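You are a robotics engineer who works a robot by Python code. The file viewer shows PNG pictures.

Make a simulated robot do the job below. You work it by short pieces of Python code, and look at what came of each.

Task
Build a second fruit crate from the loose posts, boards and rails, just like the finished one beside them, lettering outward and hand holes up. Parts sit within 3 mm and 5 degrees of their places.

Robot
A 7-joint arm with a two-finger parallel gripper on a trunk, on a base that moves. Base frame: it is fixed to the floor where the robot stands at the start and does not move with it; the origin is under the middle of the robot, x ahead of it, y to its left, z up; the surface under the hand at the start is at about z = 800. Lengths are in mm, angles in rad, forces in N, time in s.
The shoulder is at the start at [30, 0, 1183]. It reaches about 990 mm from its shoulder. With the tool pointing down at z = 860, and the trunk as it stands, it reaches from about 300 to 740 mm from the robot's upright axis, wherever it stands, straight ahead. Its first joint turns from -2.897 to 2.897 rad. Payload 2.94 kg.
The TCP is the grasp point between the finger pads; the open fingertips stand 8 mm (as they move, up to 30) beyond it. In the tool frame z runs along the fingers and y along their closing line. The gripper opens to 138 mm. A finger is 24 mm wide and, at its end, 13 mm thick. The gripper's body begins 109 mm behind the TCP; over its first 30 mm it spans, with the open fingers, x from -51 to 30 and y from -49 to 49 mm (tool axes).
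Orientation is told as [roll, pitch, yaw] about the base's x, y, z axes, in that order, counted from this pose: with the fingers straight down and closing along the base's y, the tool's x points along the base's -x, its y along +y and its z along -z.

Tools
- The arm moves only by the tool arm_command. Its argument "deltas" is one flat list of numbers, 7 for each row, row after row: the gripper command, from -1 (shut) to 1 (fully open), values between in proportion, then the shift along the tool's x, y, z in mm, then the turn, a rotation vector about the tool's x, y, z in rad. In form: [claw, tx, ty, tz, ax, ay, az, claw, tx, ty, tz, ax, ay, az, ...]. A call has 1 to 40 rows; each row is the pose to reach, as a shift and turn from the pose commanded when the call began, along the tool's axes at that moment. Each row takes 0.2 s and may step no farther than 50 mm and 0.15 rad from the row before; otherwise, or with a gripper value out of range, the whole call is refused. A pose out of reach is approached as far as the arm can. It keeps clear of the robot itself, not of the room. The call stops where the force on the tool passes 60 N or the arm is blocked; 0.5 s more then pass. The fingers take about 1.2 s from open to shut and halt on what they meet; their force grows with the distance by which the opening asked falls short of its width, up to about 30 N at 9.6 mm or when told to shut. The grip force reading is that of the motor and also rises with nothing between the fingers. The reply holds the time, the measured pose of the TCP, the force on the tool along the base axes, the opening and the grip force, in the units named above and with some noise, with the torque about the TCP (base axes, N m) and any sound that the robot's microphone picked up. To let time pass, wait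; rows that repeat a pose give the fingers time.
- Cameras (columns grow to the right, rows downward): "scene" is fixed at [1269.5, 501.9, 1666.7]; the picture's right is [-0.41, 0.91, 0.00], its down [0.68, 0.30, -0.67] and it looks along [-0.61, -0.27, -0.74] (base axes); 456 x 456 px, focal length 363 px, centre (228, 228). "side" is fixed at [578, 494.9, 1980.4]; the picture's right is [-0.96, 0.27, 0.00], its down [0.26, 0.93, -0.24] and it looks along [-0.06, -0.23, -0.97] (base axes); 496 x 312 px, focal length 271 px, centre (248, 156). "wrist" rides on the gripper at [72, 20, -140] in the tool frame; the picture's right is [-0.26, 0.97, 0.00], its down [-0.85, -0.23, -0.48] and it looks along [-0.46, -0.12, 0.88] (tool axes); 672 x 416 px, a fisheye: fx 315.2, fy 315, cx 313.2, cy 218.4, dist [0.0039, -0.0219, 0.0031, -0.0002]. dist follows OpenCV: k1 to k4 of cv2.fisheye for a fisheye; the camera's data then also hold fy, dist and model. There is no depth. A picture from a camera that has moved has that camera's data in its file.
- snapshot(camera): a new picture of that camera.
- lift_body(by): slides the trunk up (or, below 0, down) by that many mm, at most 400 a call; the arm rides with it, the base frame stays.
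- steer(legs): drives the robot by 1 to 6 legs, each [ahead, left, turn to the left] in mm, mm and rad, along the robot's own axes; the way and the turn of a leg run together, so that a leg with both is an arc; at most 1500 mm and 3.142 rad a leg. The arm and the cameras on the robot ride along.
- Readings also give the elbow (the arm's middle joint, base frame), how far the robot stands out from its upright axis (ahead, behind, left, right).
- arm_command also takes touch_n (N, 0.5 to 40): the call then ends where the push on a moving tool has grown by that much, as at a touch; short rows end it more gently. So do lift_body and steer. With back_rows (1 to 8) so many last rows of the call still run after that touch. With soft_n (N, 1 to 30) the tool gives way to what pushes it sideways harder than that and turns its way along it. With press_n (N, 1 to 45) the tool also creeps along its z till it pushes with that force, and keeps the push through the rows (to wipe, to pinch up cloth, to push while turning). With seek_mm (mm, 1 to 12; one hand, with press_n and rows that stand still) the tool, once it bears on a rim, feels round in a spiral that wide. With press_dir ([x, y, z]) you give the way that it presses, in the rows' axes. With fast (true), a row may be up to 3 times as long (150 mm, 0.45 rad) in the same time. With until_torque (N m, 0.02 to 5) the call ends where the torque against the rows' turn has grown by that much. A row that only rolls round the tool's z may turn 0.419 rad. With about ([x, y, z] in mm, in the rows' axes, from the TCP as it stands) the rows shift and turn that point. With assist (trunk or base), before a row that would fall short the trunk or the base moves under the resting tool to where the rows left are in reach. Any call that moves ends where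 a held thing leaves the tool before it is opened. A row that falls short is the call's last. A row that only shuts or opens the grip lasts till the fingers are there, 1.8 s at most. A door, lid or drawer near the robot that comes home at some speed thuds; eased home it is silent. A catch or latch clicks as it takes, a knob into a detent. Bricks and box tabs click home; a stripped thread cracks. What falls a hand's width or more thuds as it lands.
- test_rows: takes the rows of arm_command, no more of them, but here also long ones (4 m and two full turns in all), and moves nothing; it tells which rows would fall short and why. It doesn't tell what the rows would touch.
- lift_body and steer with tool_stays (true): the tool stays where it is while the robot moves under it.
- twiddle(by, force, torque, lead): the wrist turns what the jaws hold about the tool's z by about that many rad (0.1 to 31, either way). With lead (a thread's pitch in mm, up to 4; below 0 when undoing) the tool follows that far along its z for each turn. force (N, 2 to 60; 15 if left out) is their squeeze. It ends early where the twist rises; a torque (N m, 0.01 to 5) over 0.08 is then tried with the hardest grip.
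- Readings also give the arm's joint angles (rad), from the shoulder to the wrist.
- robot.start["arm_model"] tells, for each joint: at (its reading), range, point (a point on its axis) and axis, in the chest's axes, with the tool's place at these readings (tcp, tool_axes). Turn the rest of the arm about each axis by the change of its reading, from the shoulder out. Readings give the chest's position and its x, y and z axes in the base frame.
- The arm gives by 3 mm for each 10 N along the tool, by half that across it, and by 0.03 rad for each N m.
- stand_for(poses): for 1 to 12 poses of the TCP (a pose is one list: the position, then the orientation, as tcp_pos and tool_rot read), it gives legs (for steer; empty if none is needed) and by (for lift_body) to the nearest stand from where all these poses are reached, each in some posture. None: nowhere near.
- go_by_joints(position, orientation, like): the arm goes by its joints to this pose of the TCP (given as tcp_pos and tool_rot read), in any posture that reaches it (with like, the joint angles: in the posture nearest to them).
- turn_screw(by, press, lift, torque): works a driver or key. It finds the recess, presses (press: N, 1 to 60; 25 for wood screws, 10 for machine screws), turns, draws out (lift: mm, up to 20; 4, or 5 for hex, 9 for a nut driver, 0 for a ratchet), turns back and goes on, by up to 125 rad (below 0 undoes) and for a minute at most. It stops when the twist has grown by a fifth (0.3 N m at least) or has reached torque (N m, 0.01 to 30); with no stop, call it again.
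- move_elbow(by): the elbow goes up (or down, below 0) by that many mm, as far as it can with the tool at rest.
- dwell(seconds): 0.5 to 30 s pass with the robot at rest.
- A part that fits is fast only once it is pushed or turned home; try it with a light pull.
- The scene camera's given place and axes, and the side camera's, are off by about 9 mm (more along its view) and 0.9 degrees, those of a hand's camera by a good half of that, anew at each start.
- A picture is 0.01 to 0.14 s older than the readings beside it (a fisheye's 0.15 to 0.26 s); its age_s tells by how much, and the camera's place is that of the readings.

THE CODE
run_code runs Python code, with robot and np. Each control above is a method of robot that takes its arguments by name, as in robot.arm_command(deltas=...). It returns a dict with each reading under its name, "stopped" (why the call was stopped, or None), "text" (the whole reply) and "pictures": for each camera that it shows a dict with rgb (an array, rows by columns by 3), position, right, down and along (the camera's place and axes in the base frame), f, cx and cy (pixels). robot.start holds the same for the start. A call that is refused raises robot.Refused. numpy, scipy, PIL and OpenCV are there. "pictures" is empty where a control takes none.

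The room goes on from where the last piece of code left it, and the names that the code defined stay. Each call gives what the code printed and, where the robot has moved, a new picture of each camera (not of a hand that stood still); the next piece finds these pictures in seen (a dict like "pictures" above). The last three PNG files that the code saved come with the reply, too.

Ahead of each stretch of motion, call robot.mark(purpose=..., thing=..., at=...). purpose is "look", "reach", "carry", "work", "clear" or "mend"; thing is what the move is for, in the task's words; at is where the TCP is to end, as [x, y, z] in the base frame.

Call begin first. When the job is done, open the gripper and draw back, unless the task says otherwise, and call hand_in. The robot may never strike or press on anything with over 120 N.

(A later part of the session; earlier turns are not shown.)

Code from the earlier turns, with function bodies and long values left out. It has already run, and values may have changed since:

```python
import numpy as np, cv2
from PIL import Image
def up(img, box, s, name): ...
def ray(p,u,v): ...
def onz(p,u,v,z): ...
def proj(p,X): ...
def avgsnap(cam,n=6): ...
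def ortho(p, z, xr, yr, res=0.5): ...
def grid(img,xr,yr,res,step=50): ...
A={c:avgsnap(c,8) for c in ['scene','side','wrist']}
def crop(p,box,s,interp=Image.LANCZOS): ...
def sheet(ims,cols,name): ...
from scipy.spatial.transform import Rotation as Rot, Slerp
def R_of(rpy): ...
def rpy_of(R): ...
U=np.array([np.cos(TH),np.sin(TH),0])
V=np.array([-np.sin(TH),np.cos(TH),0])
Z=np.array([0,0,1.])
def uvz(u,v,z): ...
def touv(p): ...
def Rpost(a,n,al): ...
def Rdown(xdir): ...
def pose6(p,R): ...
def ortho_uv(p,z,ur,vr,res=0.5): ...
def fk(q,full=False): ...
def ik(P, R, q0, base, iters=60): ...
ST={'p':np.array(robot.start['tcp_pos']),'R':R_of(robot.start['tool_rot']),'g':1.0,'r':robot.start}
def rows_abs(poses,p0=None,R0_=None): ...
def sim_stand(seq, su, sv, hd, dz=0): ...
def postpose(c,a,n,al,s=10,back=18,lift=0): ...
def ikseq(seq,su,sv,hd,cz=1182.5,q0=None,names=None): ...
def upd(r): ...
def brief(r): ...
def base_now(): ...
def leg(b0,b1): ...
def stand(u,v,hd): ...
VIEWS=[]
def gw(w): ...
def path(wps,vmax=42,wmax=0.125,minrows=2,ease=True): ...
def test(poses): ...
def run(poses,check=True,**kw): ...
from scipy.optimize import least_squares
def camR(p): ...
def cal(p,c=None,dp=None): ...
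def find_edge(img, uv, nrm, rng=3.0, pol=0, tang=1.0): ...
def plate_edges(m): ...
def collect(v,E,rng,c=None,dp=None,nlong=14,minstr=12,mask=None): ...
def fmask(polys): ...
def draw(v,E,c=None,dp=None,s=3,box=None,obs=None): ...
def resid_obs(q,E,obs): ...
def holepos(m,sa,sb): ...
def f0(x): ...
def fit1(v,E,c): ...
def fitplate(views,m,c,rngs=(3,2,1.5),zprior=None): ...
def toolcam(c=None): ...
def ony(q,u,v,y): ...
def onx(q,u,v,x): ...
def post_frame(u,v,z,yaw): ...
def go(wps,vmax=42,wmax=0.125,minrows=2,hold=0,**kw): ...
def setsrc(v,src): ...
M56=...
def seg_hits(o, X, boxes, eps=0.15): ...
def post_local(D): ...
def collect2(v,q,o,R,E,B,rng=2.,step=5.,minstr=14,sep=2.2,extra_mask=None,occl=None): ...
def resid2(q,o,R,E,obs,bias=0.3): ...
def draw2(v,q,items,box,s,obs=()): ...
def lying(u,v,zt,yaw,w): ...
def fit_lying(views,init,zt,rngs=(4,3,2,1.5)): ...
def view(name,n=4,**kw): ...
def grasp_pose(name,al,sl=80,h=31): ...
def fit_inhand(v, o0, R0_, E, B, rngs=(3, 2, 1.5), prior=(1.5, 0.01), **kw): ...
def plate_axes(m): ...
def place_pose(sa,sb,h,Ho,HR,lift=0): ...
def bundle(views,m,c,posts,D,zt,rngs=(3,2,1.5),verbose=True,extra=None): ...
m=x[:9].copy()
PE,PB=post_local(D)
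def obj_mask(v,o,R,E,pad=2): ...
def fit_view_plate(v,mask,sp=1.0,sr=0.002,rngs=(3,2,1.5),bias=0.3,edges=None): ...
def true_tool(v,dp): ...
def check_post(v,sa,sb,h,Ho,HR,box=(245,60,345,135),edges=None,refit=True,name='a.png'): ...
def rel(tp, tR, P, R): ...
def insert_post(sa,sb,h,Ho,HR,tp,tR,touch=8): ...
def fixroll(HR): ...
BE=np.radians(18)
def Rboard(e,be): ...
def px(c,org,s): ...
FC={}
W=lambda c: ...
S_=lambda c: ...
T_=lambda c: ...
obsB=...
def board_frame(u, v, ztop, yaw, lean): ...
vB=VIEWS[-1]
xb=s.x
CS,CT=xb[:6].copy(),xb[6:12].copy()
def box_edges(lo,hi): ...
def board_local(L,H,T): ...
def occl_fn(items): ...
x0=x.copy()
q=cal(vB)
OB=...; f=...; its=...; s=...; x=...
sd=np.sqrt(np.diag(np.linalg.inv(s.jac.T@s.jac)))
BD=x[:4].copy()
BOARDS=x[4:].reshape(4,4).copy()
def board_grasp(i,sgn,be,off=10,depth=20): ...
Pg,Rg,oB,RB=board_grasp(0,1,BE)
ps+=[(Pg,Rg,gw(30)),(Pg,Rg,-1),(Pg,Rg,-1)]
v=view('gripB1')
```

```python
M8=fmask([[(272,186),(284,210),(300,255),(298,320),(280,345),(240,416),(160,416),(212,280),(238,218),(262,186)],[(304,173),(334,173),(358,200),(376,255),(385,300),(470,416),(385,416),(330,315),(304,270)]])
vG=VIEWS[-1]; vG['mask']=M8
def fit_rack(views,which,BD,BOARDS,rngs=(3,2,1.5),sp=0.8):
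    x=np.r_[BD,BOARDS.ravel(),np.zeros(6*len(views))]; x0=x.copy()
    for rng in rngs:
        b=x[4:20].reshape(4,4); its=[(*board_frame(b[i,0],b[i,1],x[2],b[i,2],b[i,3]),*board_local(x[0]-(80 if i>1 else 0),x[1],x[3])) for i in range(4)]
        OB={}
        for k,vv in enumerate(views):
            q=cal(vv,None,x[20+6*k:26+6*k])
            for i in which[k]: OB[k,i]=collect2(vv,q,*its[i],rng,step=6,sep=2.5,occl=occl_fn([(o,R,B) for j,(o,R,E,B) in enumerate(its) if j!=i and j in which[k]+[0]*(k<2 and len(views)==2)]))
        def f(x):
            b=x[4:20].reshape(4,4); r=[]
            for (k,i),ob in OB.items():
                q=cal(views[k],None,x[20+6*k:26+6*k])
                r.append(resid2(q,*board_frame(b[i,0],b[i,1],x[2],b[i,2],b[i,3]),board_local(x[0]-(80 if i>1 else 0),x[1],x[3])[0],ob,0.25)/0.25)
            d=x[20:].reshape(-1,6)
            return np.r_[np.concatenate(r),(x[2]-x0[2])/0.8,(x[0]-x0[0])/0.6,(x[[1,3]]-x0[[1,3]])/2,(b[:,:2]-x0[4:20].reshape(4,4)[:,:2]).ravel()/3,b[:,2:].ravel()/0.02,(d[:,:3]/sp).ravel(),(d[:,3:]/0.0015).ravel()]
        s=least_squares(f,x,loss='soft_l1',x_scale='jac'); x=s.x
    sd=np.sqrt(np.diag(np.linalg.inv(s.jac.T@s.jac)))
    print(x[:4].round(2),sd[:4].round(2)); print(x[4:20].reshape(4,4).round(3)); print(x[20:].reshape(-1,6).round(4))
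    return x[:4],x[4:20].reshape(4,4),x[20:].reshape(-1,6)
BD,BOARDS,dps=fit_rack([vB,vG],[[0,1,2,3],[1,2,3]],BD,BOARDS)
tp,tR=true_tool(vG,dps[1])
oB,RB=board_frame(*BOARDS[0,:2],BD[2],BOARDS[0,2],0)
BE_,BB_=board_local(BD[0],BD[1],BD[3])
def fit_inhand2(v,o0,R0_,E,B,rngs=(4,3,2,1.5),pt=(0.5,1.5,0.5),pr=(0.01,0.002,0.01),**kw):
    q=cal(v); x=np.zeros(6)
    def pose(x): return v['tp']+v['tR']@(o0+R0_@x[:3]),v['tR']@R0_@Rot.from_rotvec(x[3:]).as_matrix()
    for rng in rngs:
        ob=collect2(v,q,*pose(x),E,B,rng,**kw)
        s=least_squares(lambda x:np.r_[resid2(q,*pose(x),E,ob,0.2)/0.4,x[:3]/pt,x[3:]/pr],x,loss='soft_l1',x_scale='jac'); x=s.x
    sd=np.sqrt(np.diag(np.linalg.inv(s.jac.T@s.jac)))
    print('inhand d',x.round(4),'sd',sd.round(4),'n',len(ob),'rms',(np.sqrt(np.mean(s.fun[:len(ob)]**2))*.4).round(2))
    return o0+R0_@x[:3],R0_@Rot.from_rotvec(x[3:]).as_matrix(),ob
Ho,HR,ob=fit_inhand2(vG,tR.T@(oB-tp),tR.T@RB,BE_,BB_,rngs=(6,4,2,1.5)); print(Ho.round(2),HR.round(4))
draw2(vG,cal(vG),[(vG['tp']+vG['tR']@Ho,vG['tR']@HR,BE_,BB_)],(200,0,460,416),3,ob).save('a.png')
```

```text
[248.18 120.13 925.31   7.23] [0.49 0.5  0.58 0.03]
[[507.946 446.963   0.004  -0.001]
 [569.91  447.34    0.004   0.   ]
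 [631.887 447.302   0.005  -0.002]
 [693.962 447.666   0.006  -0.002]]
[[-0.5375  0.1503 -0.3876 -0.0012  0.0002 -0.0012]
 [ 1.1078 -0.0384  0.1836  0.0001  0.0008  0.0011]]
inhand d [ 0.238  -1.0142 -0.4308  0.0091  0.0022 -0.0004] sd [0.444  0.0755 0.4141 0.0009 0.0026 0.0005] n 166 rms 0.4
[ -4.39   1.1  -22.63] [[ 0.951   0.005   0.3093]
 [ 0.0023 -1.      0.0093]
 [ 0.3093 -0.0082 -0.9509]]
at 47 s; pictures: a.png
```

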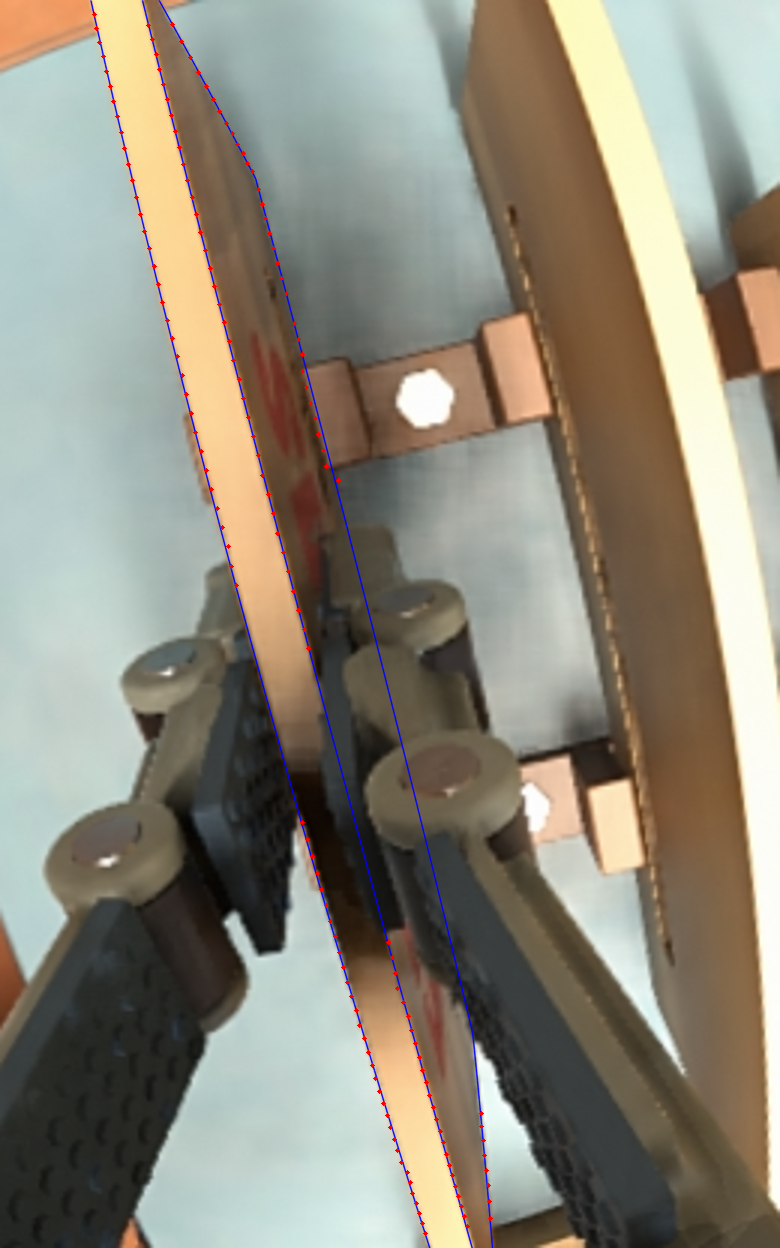

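```python
SLOT={'far':((1,1),(1,-1)),'near':((-1,1),(-1,-1)),'left':((1,1),(-1,1)),'right':((1,-1),(-1,-1))}
def board_place(ca,cb,Ho,HR,lift,tilt=0):
    # board's +e end toward point ca ; ca, cb are groove ends at plate level
    e=(ca-cb); e[2]=0; e/=np.linalg.norm(e); Rw=np.stack([e,np.cross(Z,e),Z],1); o=(ca+cb)/2; o[2]=m[2]+BD[1]+lift
    Rt=Rw@HR.T; return o-Rt@Ho,Rt
ca,cb=holepos(m,1,1),holepos(m,1,-1)
Pp,Rp=board_place(ca,cb,Ho,HR,120+24); print(touv(Pp))
p0=ST['p'].copy(); R_=ST['R'].copy()
wps=[(p0+Z*45,R_,-1),(uvz(520,425,1070),R_,-1),(uvz(640,160,1090),Rp,-1),(Pp+Z*22+V*25-U*12,Rp,-1),(Pp,Rp,-1)]
ps=path(wps,vmax=44)
for P,R,g in ps[::2]: print(touv(P).round(),touv(P+R@(Ho+HR@np.array([-124,0,-120]))).round(),touv(P+R@(Ho+HR@np.array([124,0,-120]))).round())
print(len(ps),test(ps))
```

```text
[ 770.87953588 -156.92284921 1060.97912436]
[507. 459. 921.] [507. 323. 821.] [507. 571. 821.]
[ 509.  453. 1000.] [509. 318. 900.] [509. 566. 900.]
[ 520.  426. 1070.] [520. 290. 970.] [520. 538. 970.]
[ 542.  376. 1080.] [543. 240. 980.] [542. 488. 980.]
[ 578.  298. 1086.] [580. 162. 986.] [577. 410. 986.]
[ 617.  211. 1089.] [620.  76. 990.] [617. 324. 990.]
[ 651.  133. 1090.] [654.  -2. 990.] [650. 246. 990.]
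[ 683.   56. 1089.] [686. -80. 990.] [682. 168. 990.]
[ 713.  -22. 1088.] [ 716. -157.  988.] [712.  91. 988.]
[ 743.  -95. 1085.] [ 746. -230.  985.] [742.  18. 985.]
[ 767. -149. 1070.] [ 770. -284.  971.] [766. -36. 971.]
22 every row is in reach
at 47 s; pictures: scene, wrist, side
```

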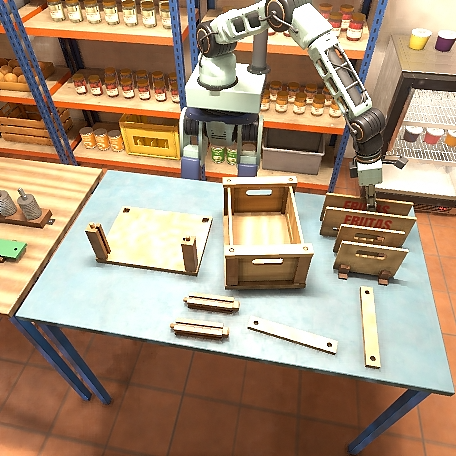

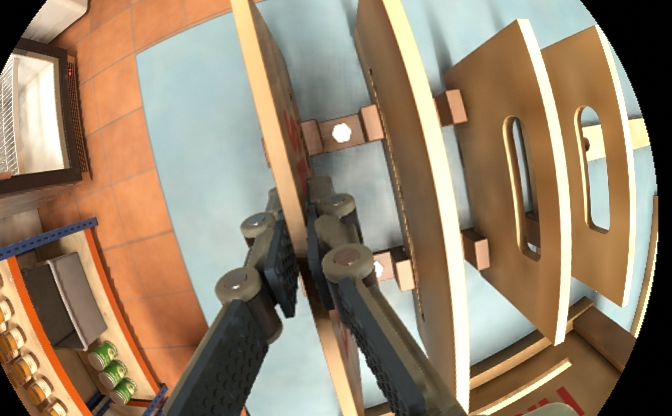

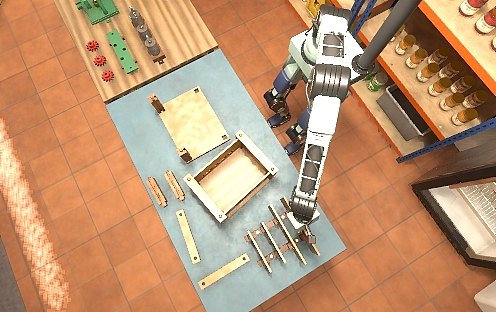

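```python
robot.mark(purpose='carry',thing='long board into the far posts, lettering outward',at=[float(t) for t in Pp-Z*144])
run(ps+[ps[-1]]*2)
v=view('hovB1',mask=M8)
crop(v,(150,0,480,416),3).save('a.png')
```

```text
t 51.6 stop None uv [ 770.4 -158.4 1060.6] rot [0.01, 0.312, -1.31] F [0.8, 0.5, -1.2] T [0.01, 0.01, -0.01] w 7.7 ff 29.9 q [0.246, 1.037, 0.051, 0.719, 0.265, 1.454, 1.3] chest [  78.5  -91.7 1197. ]
  > mean force: [0.39, -0.17, -1.02]
   err [-0.51 -1.45 -0.38] [-0.0023 -0.0008 -0.0042] rows 24
at 52 s; pictures: scene, wrist, side, a.png
```

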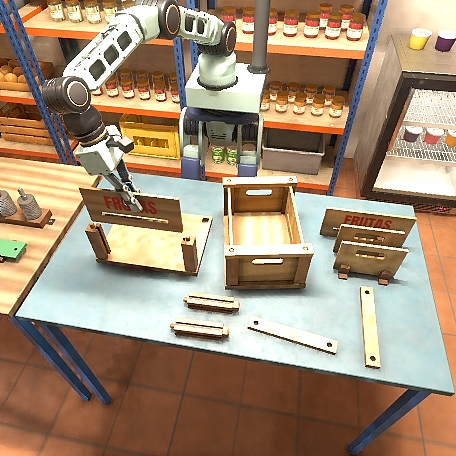

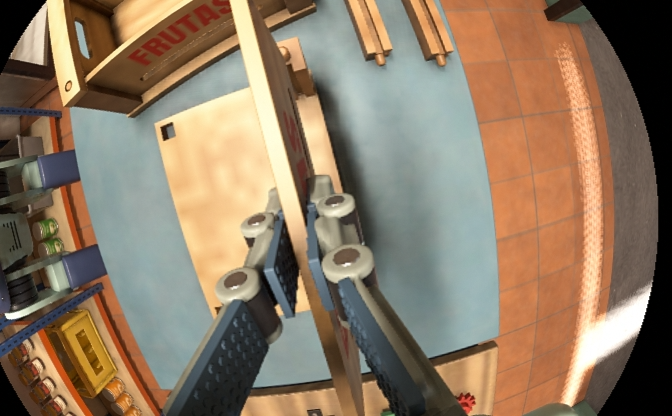

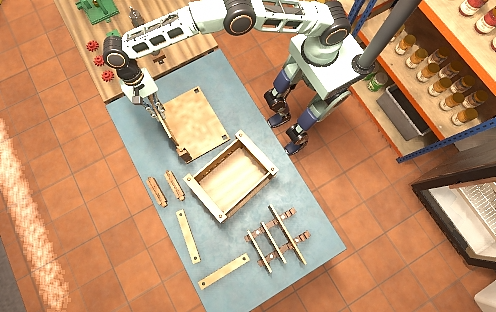

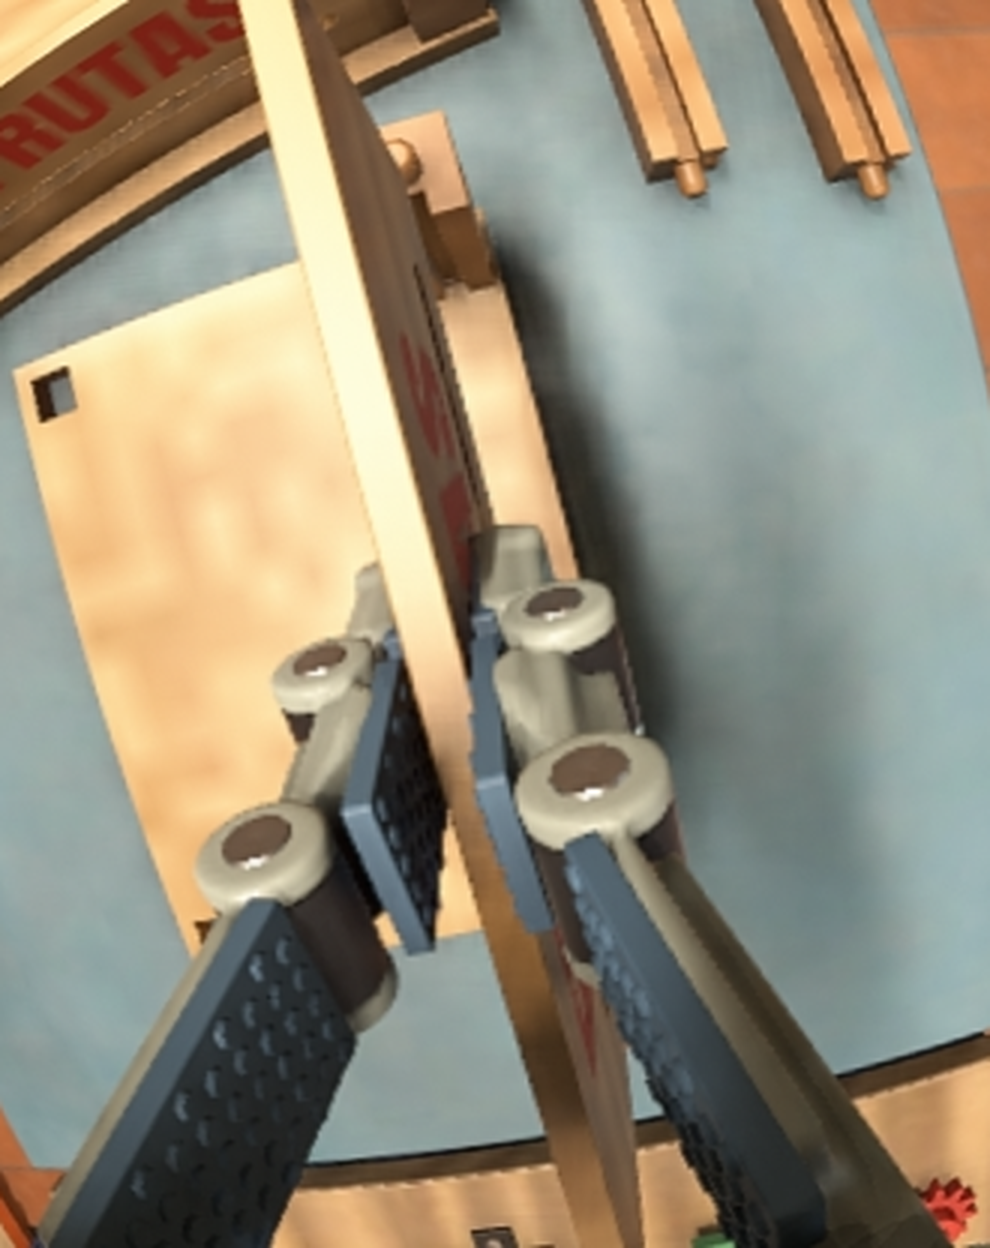

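```python
def hdir(sa,sb):
    eu,ev=plate_axes(m); return {(1,1):-ev,(1,-1):-eu,(-1,-1):ev,(-1,1):eu}[sa,sb]
STAND={}
def standing(sa,sb,x=None):
    x=STAND.get((sa,sb),np.zeros(6)) if x is None else x
    h=hdir(sa,sb); R=Rot.from_rotvec(x[3]*U+x[4]*V+x[5]*Z).as_matrix()@np.stack([Z,h,np.cross(h,Z)],1)
    return holepos(m,sa,sb)+uvz(*x[:3]),R
PEs=PE[:34]  # body edges only
def fit_standing(vs,sa,sb,rngs=(2.5,1.5,1.5),prior=(0.5,0.3,0.004,0.02)):
    # vs: list of (view,dp,mask)
    x=np.zeros(6)
    for rng in rngs:
        OB=[collect2(v,cal(v,None,dp),*standing(sa,sb,x),PEs,PB,rng,step=4,minstr=10,extra_mask=mk) for v,dp,mk in vs]
        s=least_squares(lambda x:np.r_[np.concatenate([resid2(cal(v,None,dp),*standing(sa,sb,x),PEs,ob,0.2)/0.4 for (v,dp,mk),ob in zip(vs,OB)]),x[:2]/prior[0],x[2]/prior[1],x[3:5]/prior[2],x[5]/prior[3]],x,loss='soft_l1',x_scale='jac'); x=s.x
    sd=np.sqrt(np.diag(np.linalg.inv(s.jac.T@s.jac))); o,R=standing(sa,sb,x)
    print('post',(sa,sb),x.round(4),'sd',sd.round(3),'n',sum(map(len,OB)),'top off',touv(o+R[:,0]*120-holepos(m,sa,sb)-Z*120).round(2))
    return x,OB
def posts_mask(v,keys):
    mk=np.zeros((416,672),bool)
    for k in keys:
        o,R=standing(*k)
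        if (o-cal(v)['position'])@cal(v)['along']>0: mk|=obj_mask(v,o,R,PEs,3)
    return mk
vH=VIEWS[-1]; vU=[v for v in VIEWS if v['name']=='up1'][0]
Ho,HR,ob=fit_inhand2(vH,Ho,HR,BE_,BB_,rngs=(3,2,1.5),pt=(0.3,0.5,0.3),pr=(0.01,0.001,0.01)); print(Ho.round(2),HR.round(4))
bm=obj_mask(vH,vH['tp']+vH['tR']@Ho,vH['tR']@HR,BE_,2)
dpH,obp=fit_view_plate(vH,bm|M8|posts_mask(vH,[(1,1),(1,-1)]))
dpU,obu=fit_view_plate(vU,M56|posts_mask(vU,[(1,1),(1,-1)]))
xFL,O1=fit_standing([(vH,dpH,bm),(vU,dpU,None)],1,1); xFR,O2=fit_standing([(vU,dpU,None)],1,-1)
PEd=np.array([[e[0],e[1]] for e in plate_edges(m)]); PL=(np.zeros(3),np.eye(3),PEd,[])
tp,tR=true_tool(vH,dpH)
draw2(vH,cal(vH,None,dpH),[(tp+tR@Ho,tR@HR,BE_,BB_),(*standing(1,1,xFL),PEs,PB),(*standing(1,-1,xFR),PEs,PB),PL],(150,0,400,416),3,list(ob)+obp+O1[0]).save('a.png')
draw2(vU,cal(vU,None,dpU),[(*standing(1,1,xFL),PEs,PB),(*standing(1,-1,xFR),PEs,PB),PL],(200,0,600,200),4,obu+O1[1]+O2[0]).save('b.png')
```

```text
inhand d [-0.0109  0.0187 -0.3073 -0.0016  0.0009  0.0026] sd [0.2668 0.0667 0.3644 0.0007 0.0014 0.0004] n 158 rms 0.43
[ -4.49   1.08 -22.34] [[ 0.9507  0.0021  0.3102]
 [-0.0003 -1.      0.0077]
 [ 0.3102 -0.0074 -0.9507]]
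view dp [-0.92 -0.46 -0.3 ] [-0.0004  0.0007  0.0011] sd [0.6555 0.7333 0.3918 0.0015 0.0016 0.0011] n 90 rms 0.07
view dp [-1.15 -0.34 -0.48] [-0.0011  0.0018 -0.    ] sd [1.1662 0.742  1.1184 0.0018 0.0024 0.0014] n 37 rms 0.09
post (1, 1) [ 0.2061 -0.2195  0.4606 -0.0018  0.0017 -0.0032] sd [0.232 0.248 0.307 0.002 0.002 0.006] n 105 top off [0.41 0.   0.46]
post (1, -1) [-0.1715 -0.0578  0.0113 -0.      0.0009 -0.0056] sd [0.311 0.213 0.28  0.002 0.003 0.008] n 44 top off [-0.06 -0.05  0.01]
at 52 s; pictures: a.png, b.png
```

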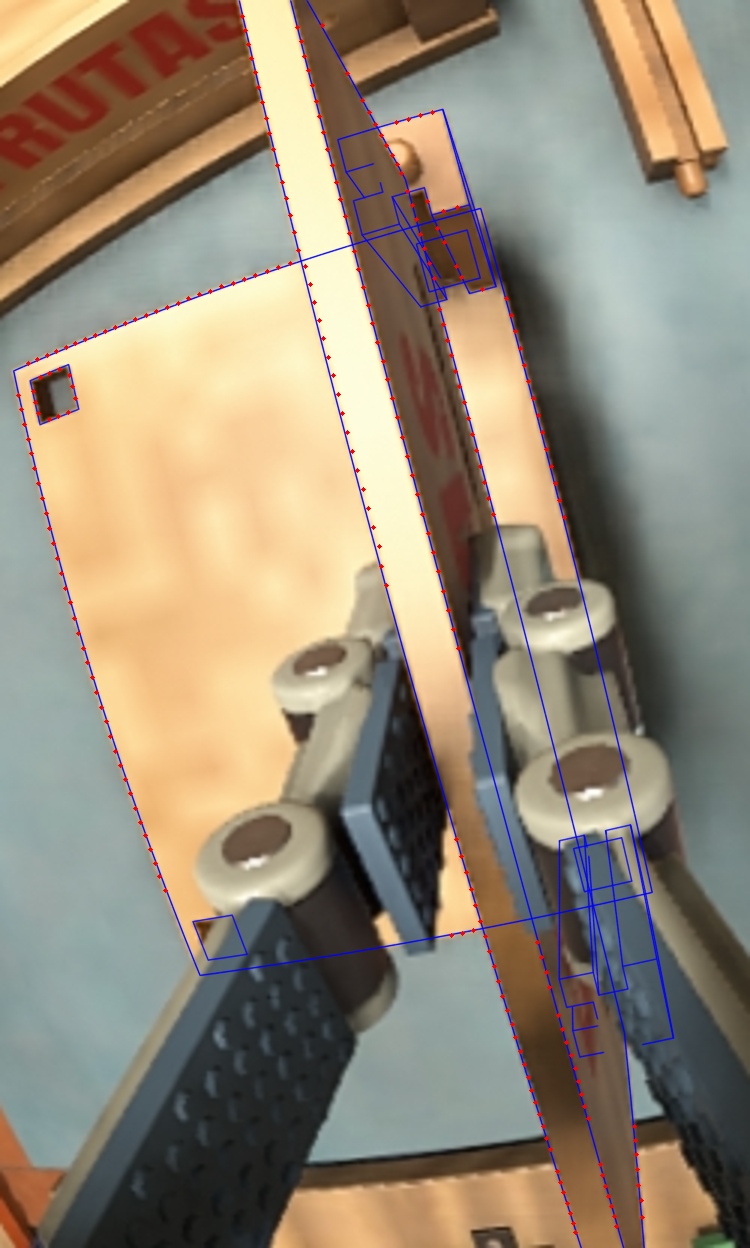

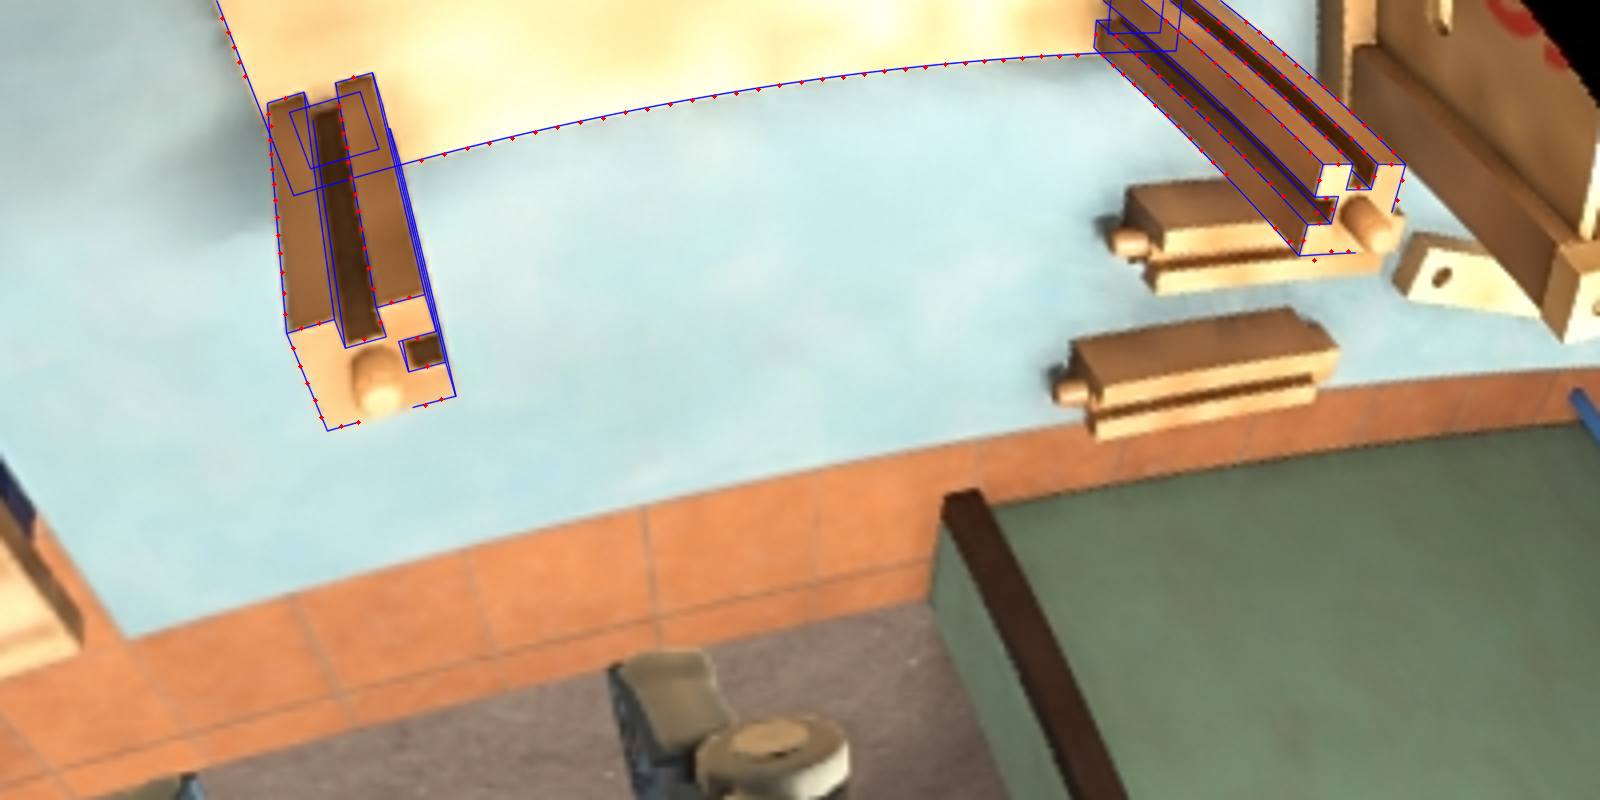

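```python
STAND[(1,1)]=xFL*[1,1,0,1,1,1]; STAND[(1,-1)]=xFR*[1,1,0,1,1,1]
def top_of(k): 
    o,R=standing(*k); return o+R[:,0]*120
def board_report(tp,tR,Ho,HR,ka,kb,L):
    o=tp+tR@Ho; R=tR@HR; ca,cb=top_of(ka),top_of(kb); e=(ca-cb); e[2]=0; e/=np.linalg.norm(e); t=np.cross(Z,e); mid=(ca+cb)/2
    for sg in (1,-1):
        d=o+R@np.array([sg*L/2,0,-BD[1]])-(mid+sg*e*L/2); print(' corner',sg,'along %.2f across %.2f above %.2f'%(d@e,d@t,d[2]))
    print(' lean',round(float(R[:,2]@t),4))
    return (o+R@np.array([0,0,-BD[1]]))[2]-m[2]
def check_board(v,ka,kb,Ho,HR,E,B,L,others=(),box=(150,0,400,416),refit=True):
    ob=[]
    if refit: Ho,HR,ob=fit_inhand2(v,Ho,HR,E,B,rngs=(3,2,1.5),pt=(0.3,0.5,0.3),pr=(0.01,0.001,0.01))
    mk=obj_mask(v,v['tp']+v['tR']@Ho,v['tR']@HR,E,2)|v['mask']|posts_mask(v,list(STAND))
    for o,R,E2,B2 in others: mk|=obj_mask(v,o,R,E2,3)
    dp,obp=fit_view_plate(v,mk); tp,tR=true_tool(v,dp)
    h=board_report(tp,tR,Ho,HR,ka,kb,L)
    its=[(tp+tR@Ho,tR@HR,E,B),PL]+[(*standing(*k),PEs,PB) for k in STAND]+list(others)
    sheet([draw2(v,cal(v,None,dp),its,(0,0,672,416),2,list(ob)+obp)],1,'a.png')
    c=proj(cal(v,None,dp),top_of(ka)).round().astype(int); bx=(c[0]-35,max(0,c[1]-35),c[0]+35,max(0,c[1]-35)+70)
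    sheet([draw2(v,cal(v,None,dp),its,bx,10),crop(v,bx,10)],2,'b.png')
    return Ho,HR,tp,tR,h
board_report(tp,tR,Ho,HR,(1,1),(1,-1),BD[0])
P_,R_=rel(tp,tR,*board_place(top_of((1,1)),top_of((1,-1)),Ho,HR,120+4))
h0=(ST['p']-P_)[2]
run([(P_+Z*(h0-4),R_,-1),(P_+Z*(h0-9),R_,-1),(P_+Z*5,R_,-1),(P_,R_,-1),(P_,R_,-1),(P_,R_,-1)],touch_n=3)
v=view('hovB1b',mask=M8)
Ho,HR,tp,tR,h0=check_board(v,(1,1),(1,-1),Ho,HR,BE_,BB_,BD[0])
```

```text
corner 1 along -2.30 across 1.80 above 22.63
 corner -1 along -2.30 across 1.47 above 23.51
 lean 0.001
t 52.9 stop None uv [ 772.7 -157.  1042.4] rot [0.008, 0.32, -1.309] F [-0.5, 0.4, 0.0] T [-0.04, -0.01, -0.01] w 7.7 ff 30.7 q [0.248, 1.059, 0.054, 0.73, 0.271, 1.424, 1.292] chest [  78.6  -91.8 1197. ]
  > mean force: [0.42, -0.01, -1.52]
   err [ 0.56 -0.59  0.83] [0.0041 0.002  0.003 ] rows 6
inhand d [ 0.0512  0.0375 -0.1936 -0.0006  0.0007  0.0003] sd [0.267  0.0576 0.3071 0.0007 0.0012 0.0003] n 160 rms 0.46
view dp [-0.84  0.49 -0.71] [ 0.0005  0.0005 -0.0003] sd [0.6187 0.6552 0.3871 0.0014 0.0016 0.001 ] n 90 rms 0.06
 corner 1 along 1.00 across -0.46 above 4.70
 corner -1 along 1.01 across -0.91 above 3.56
 lean 0.0001
at 53 s; pictures: scene, wrist, side, a.png, b.png
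```

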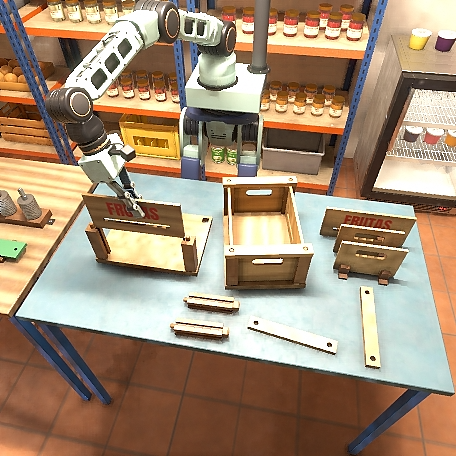

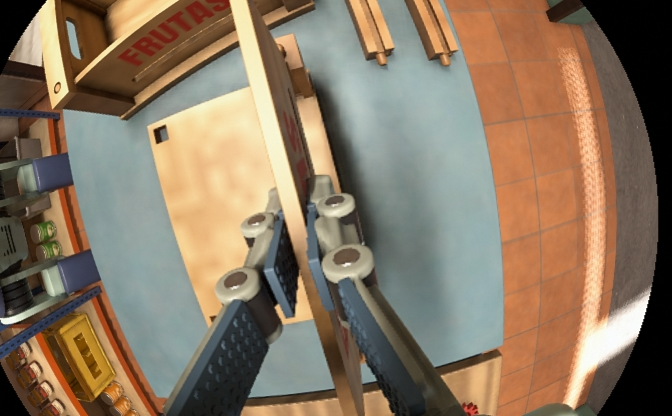

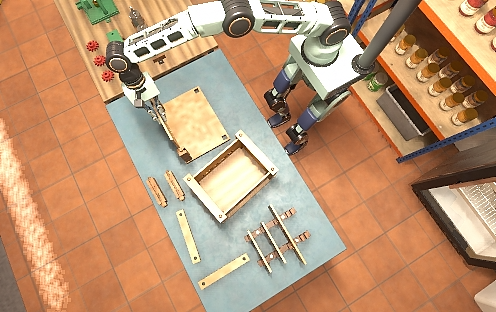

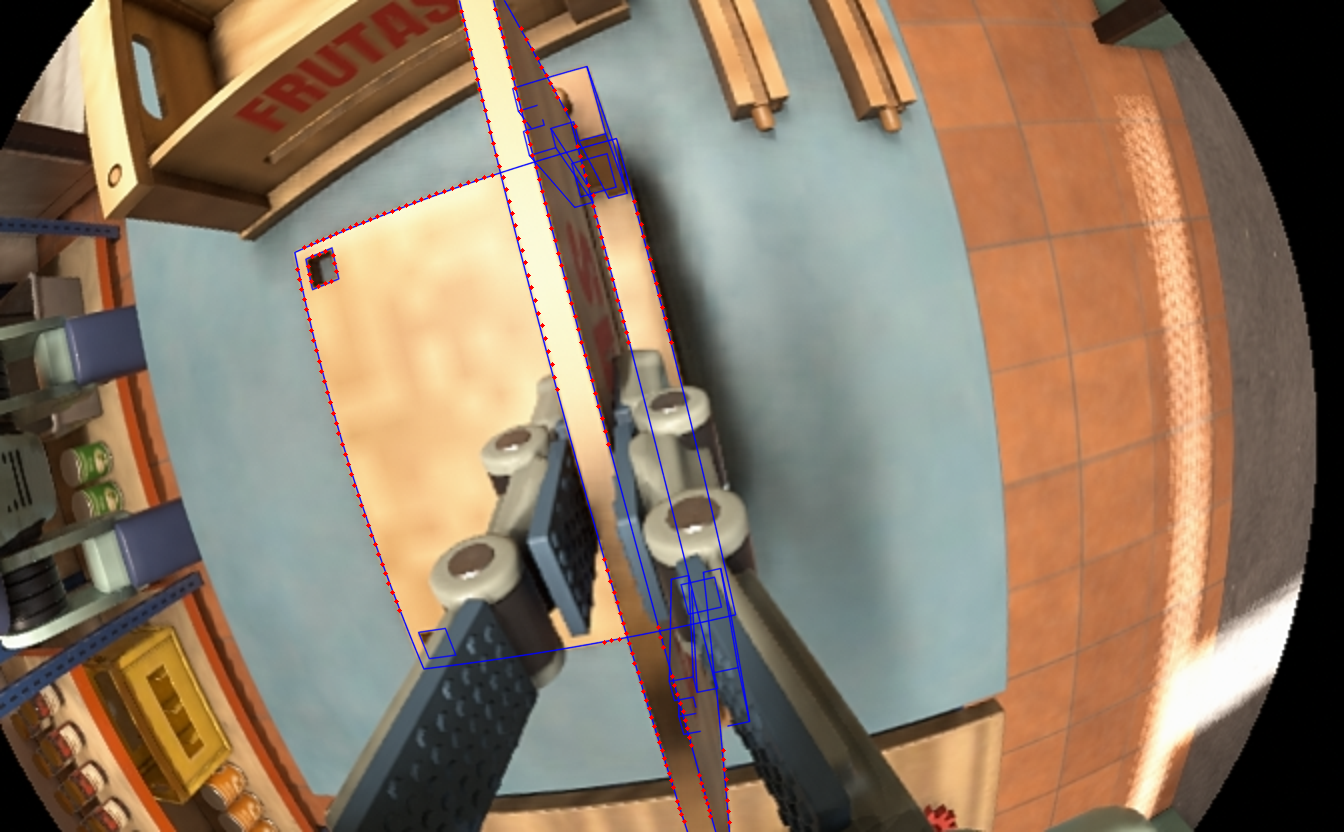

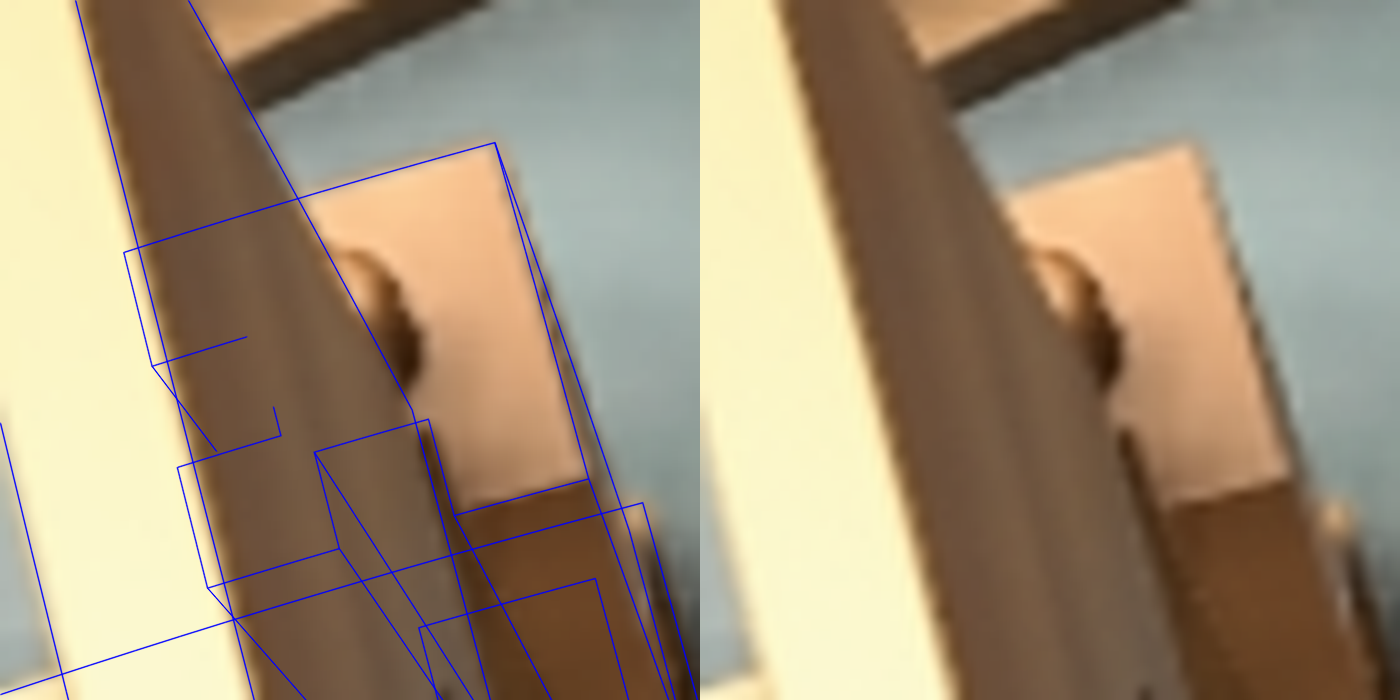

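```python
def blend(P,R,gain):
    # apply only part of the sideways correction
    d=P-ST['p']; Rr=Rot.from_rotvec(Rot.from_matrix(R@ST['R'].T).as_rotvec()*gain).as_matrix()@ST['R']
    return ST['p']+np.array([d[0]*gain,d[1]*gain,d[2]]),Rr
def slide_board(ka,kb,Ho,HR,tp,tR,h0,gain=0.75,upto=95,touch=3):
    P_,R_=blend(*rel(tp,tR,*board_place(top_of(ka),top_of(kb),Ho,HR,h0)),gain)
    lifts=[h0-0.5,h0-1.5,h0-4]+list(np.arange(h0-8,upto,-5))+[upto]
    p0=ST['p'].copy(); r=run([(P_-Z*(h0-l),R_,-1) for l in lifts],touch_n=touch)
    print('board bottom now',(h0-(p0-ST['p'])[2]).round(1)); return r
r=slide_board((1,1),(1,-1),Ho,HR,tp,tR,h0,upto=-3)
v=view('inB1',mask=M8)
```

```text
t 59.0 stop None uv [ 771.3 -156.6  913.9] rot [0.011, 0.313, -1.31] F [-0.5, -0.9, -1.2] T [0.01, 0.02, 0.01] w 7.7 ff 30.1 q [0.246, 1.203, 0.052, 0.815, 0.278, 1.203, 1.222] chest [  78.6  -91.8 1197. ]
   err [-0.85  0.85 -1.32] [-0.0027 -0.0037 -0.0006] rows 28
board bottom now -4.4
at 59 s; pictures: scene, wrist, side
```

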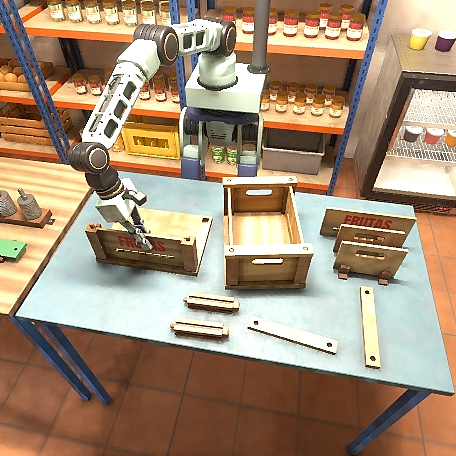

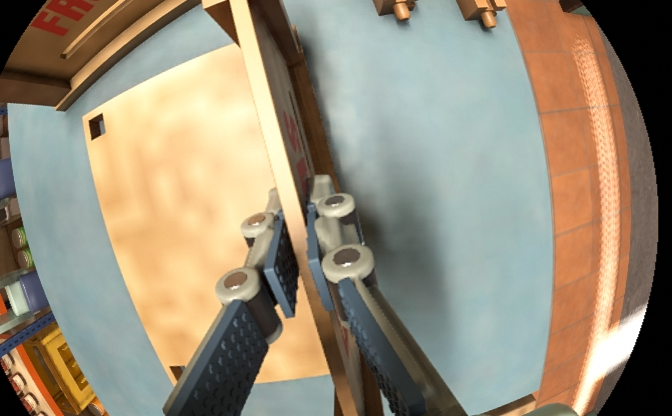

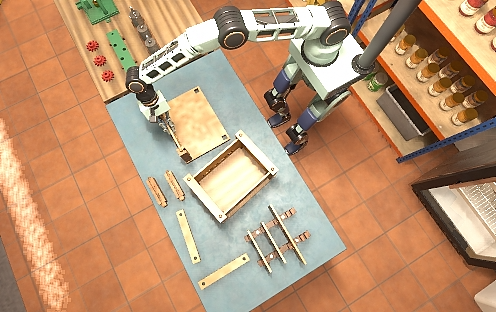

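```python
_=check_board(VIEWS[-1],(1,1),(1,-1),Ho,HR,BE_,BB_,BD[0],refit=False)
p0=ST['p'].copy(); R_=ST['R'].copy()
r=run([(p0-Z*d,R_,-1) for d in (2,4,6,8)],touch_n=3); print((p0-ST['p']).round(1))
v=view('inB1b',mask=M8)
_=check_board(v,(1,1),(1,-1),Ho,HR,BE_,BB_,BD[0],refit=False)
```

```text
view dp [-0.04 -0.63  1.6 ] [-0.0001  0.0013  0.0015] sd [0.4749 0.4888 0.2307 0.0012 0.0014 0.001 ] n 101 rms 0.07
 corner 1 along -0.52 across -0.04 above -122.30
 corner -1 along -0.51 across -0.47 above -121.60
 lean 0.0021
t 60.1 stop stopped in row 3: the force on the tool changed by as much as was asked; the commanded pose now lies on the row's line, as far along as the tool got uv [ 771.4 -156.6  913.8] rot [0.01, 0.312, -1.311] F [0.2, -0.4, 0.9] T [0.0, 0.01, -0.01] w 7.7 ff 30.1 q [0.246, 1.204, 0.051, 0.813, 0.278, 1.203, 1.223] chest [  78.5  -91.8 1196.9]
  > stopped in row 3: the force on the tool changed by as much as was asked; the commanded pose now lies on the row's line, as far along as the tool got
   err [ 0.1  -0.02  7.9 ] [-0.0012  0.0007 -0.0007] rows 4
[-0.1  0.   0.1]
view dp [-0.21 -0.69  0.64] [0.0005 0.0006 0.0015] sd [0.442  0.4943 0.2201 0.0012 0.0013 0.001 ] n 101 rms 0.07
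 corner 1 along -0.59 across -0.15 above -123.44
 corner -1 along -0.59 across -0.41 above -122.61
 lean 0.0019
at 60 s; pictures: scene, wrist, side, a.png, b.png
```

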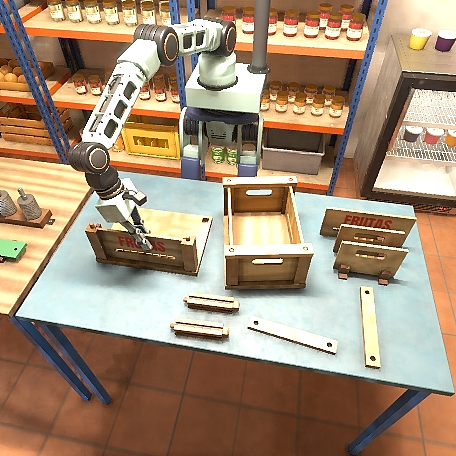

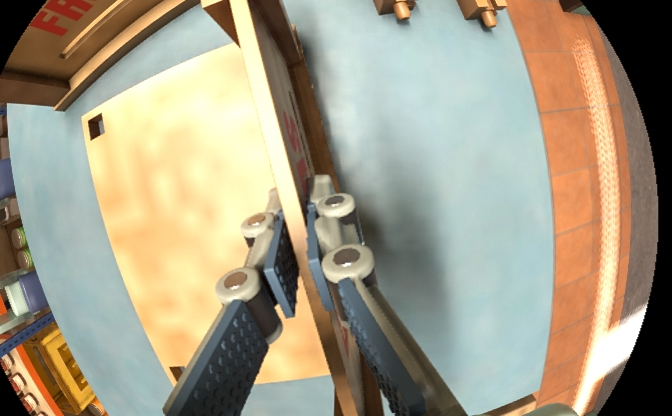

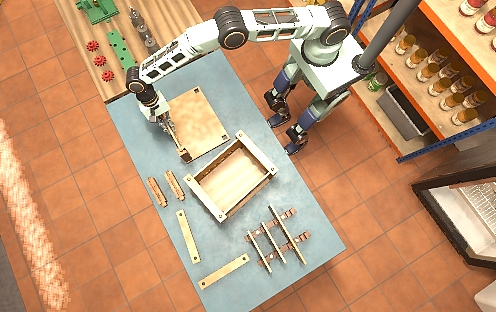

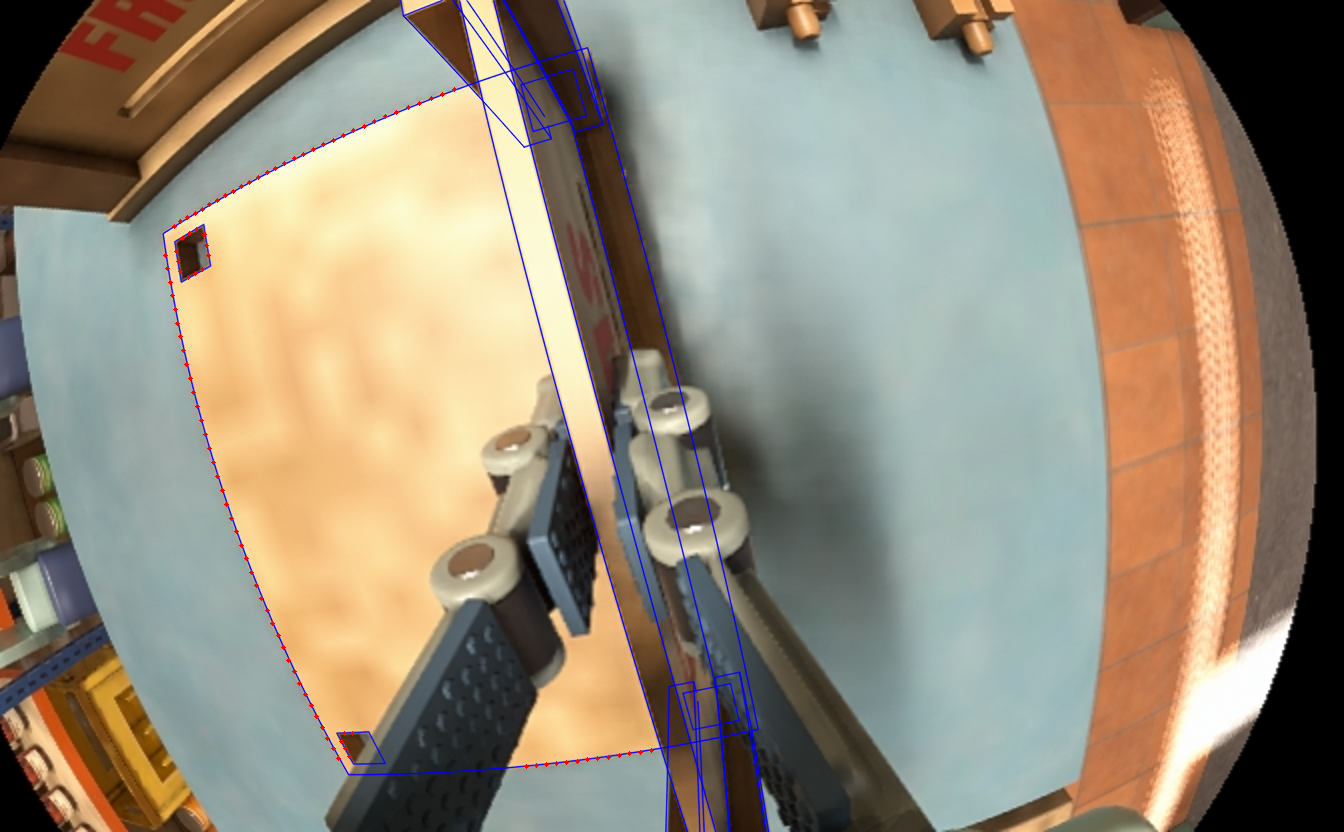

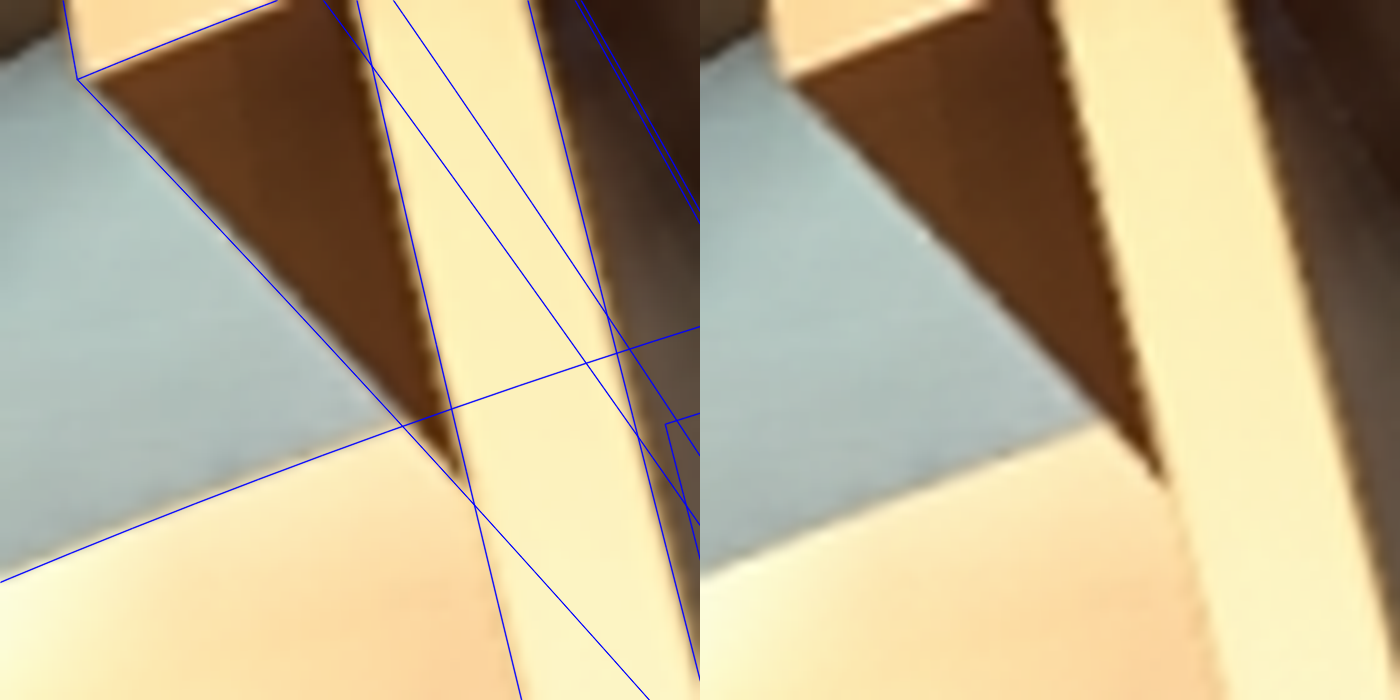

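```python
BD[1]=117.1
def VW(n): return [v for v in VIEWS if v['name']==n][-1]
sheet([Image.fromarray(grid(ortho_uv(cal(VW('hovB1')),800,(820,1040),(-500,150),0.5),(820,1040),(-500,150),0.5,20)),
Image.fromarray(grid(ortho_uv(cal(VW('preB1')),800,(820,1040),(50,700),0.5),(820,1040),(50,700),0.5,20)),
Image.fromarray(grid(ortho_uv(cal(VW('preB1')),800,(340,560),(50,700),0.5),(340,560),(50,700),0.5,20))],1,'a.png')
Image.fromarray(grid(ortho_uv(cal(A['side'],CT),812,(700,1030),(-100,680),0.5),(700,1030),(-100,680),0.5,20)).save('b.png')
ur=(-900,2300); vr=(300,3000)
sheet([Image.fromarray(grid(ortho_uv(cal(VW(n)),0,ur,vr,4.5),ur,vr,4.5,250)) for n in ('pre1','ins2','preB1')],3,'c.png')
```

```text
at 60 s; pictures: a.png, b.png, c.png
```

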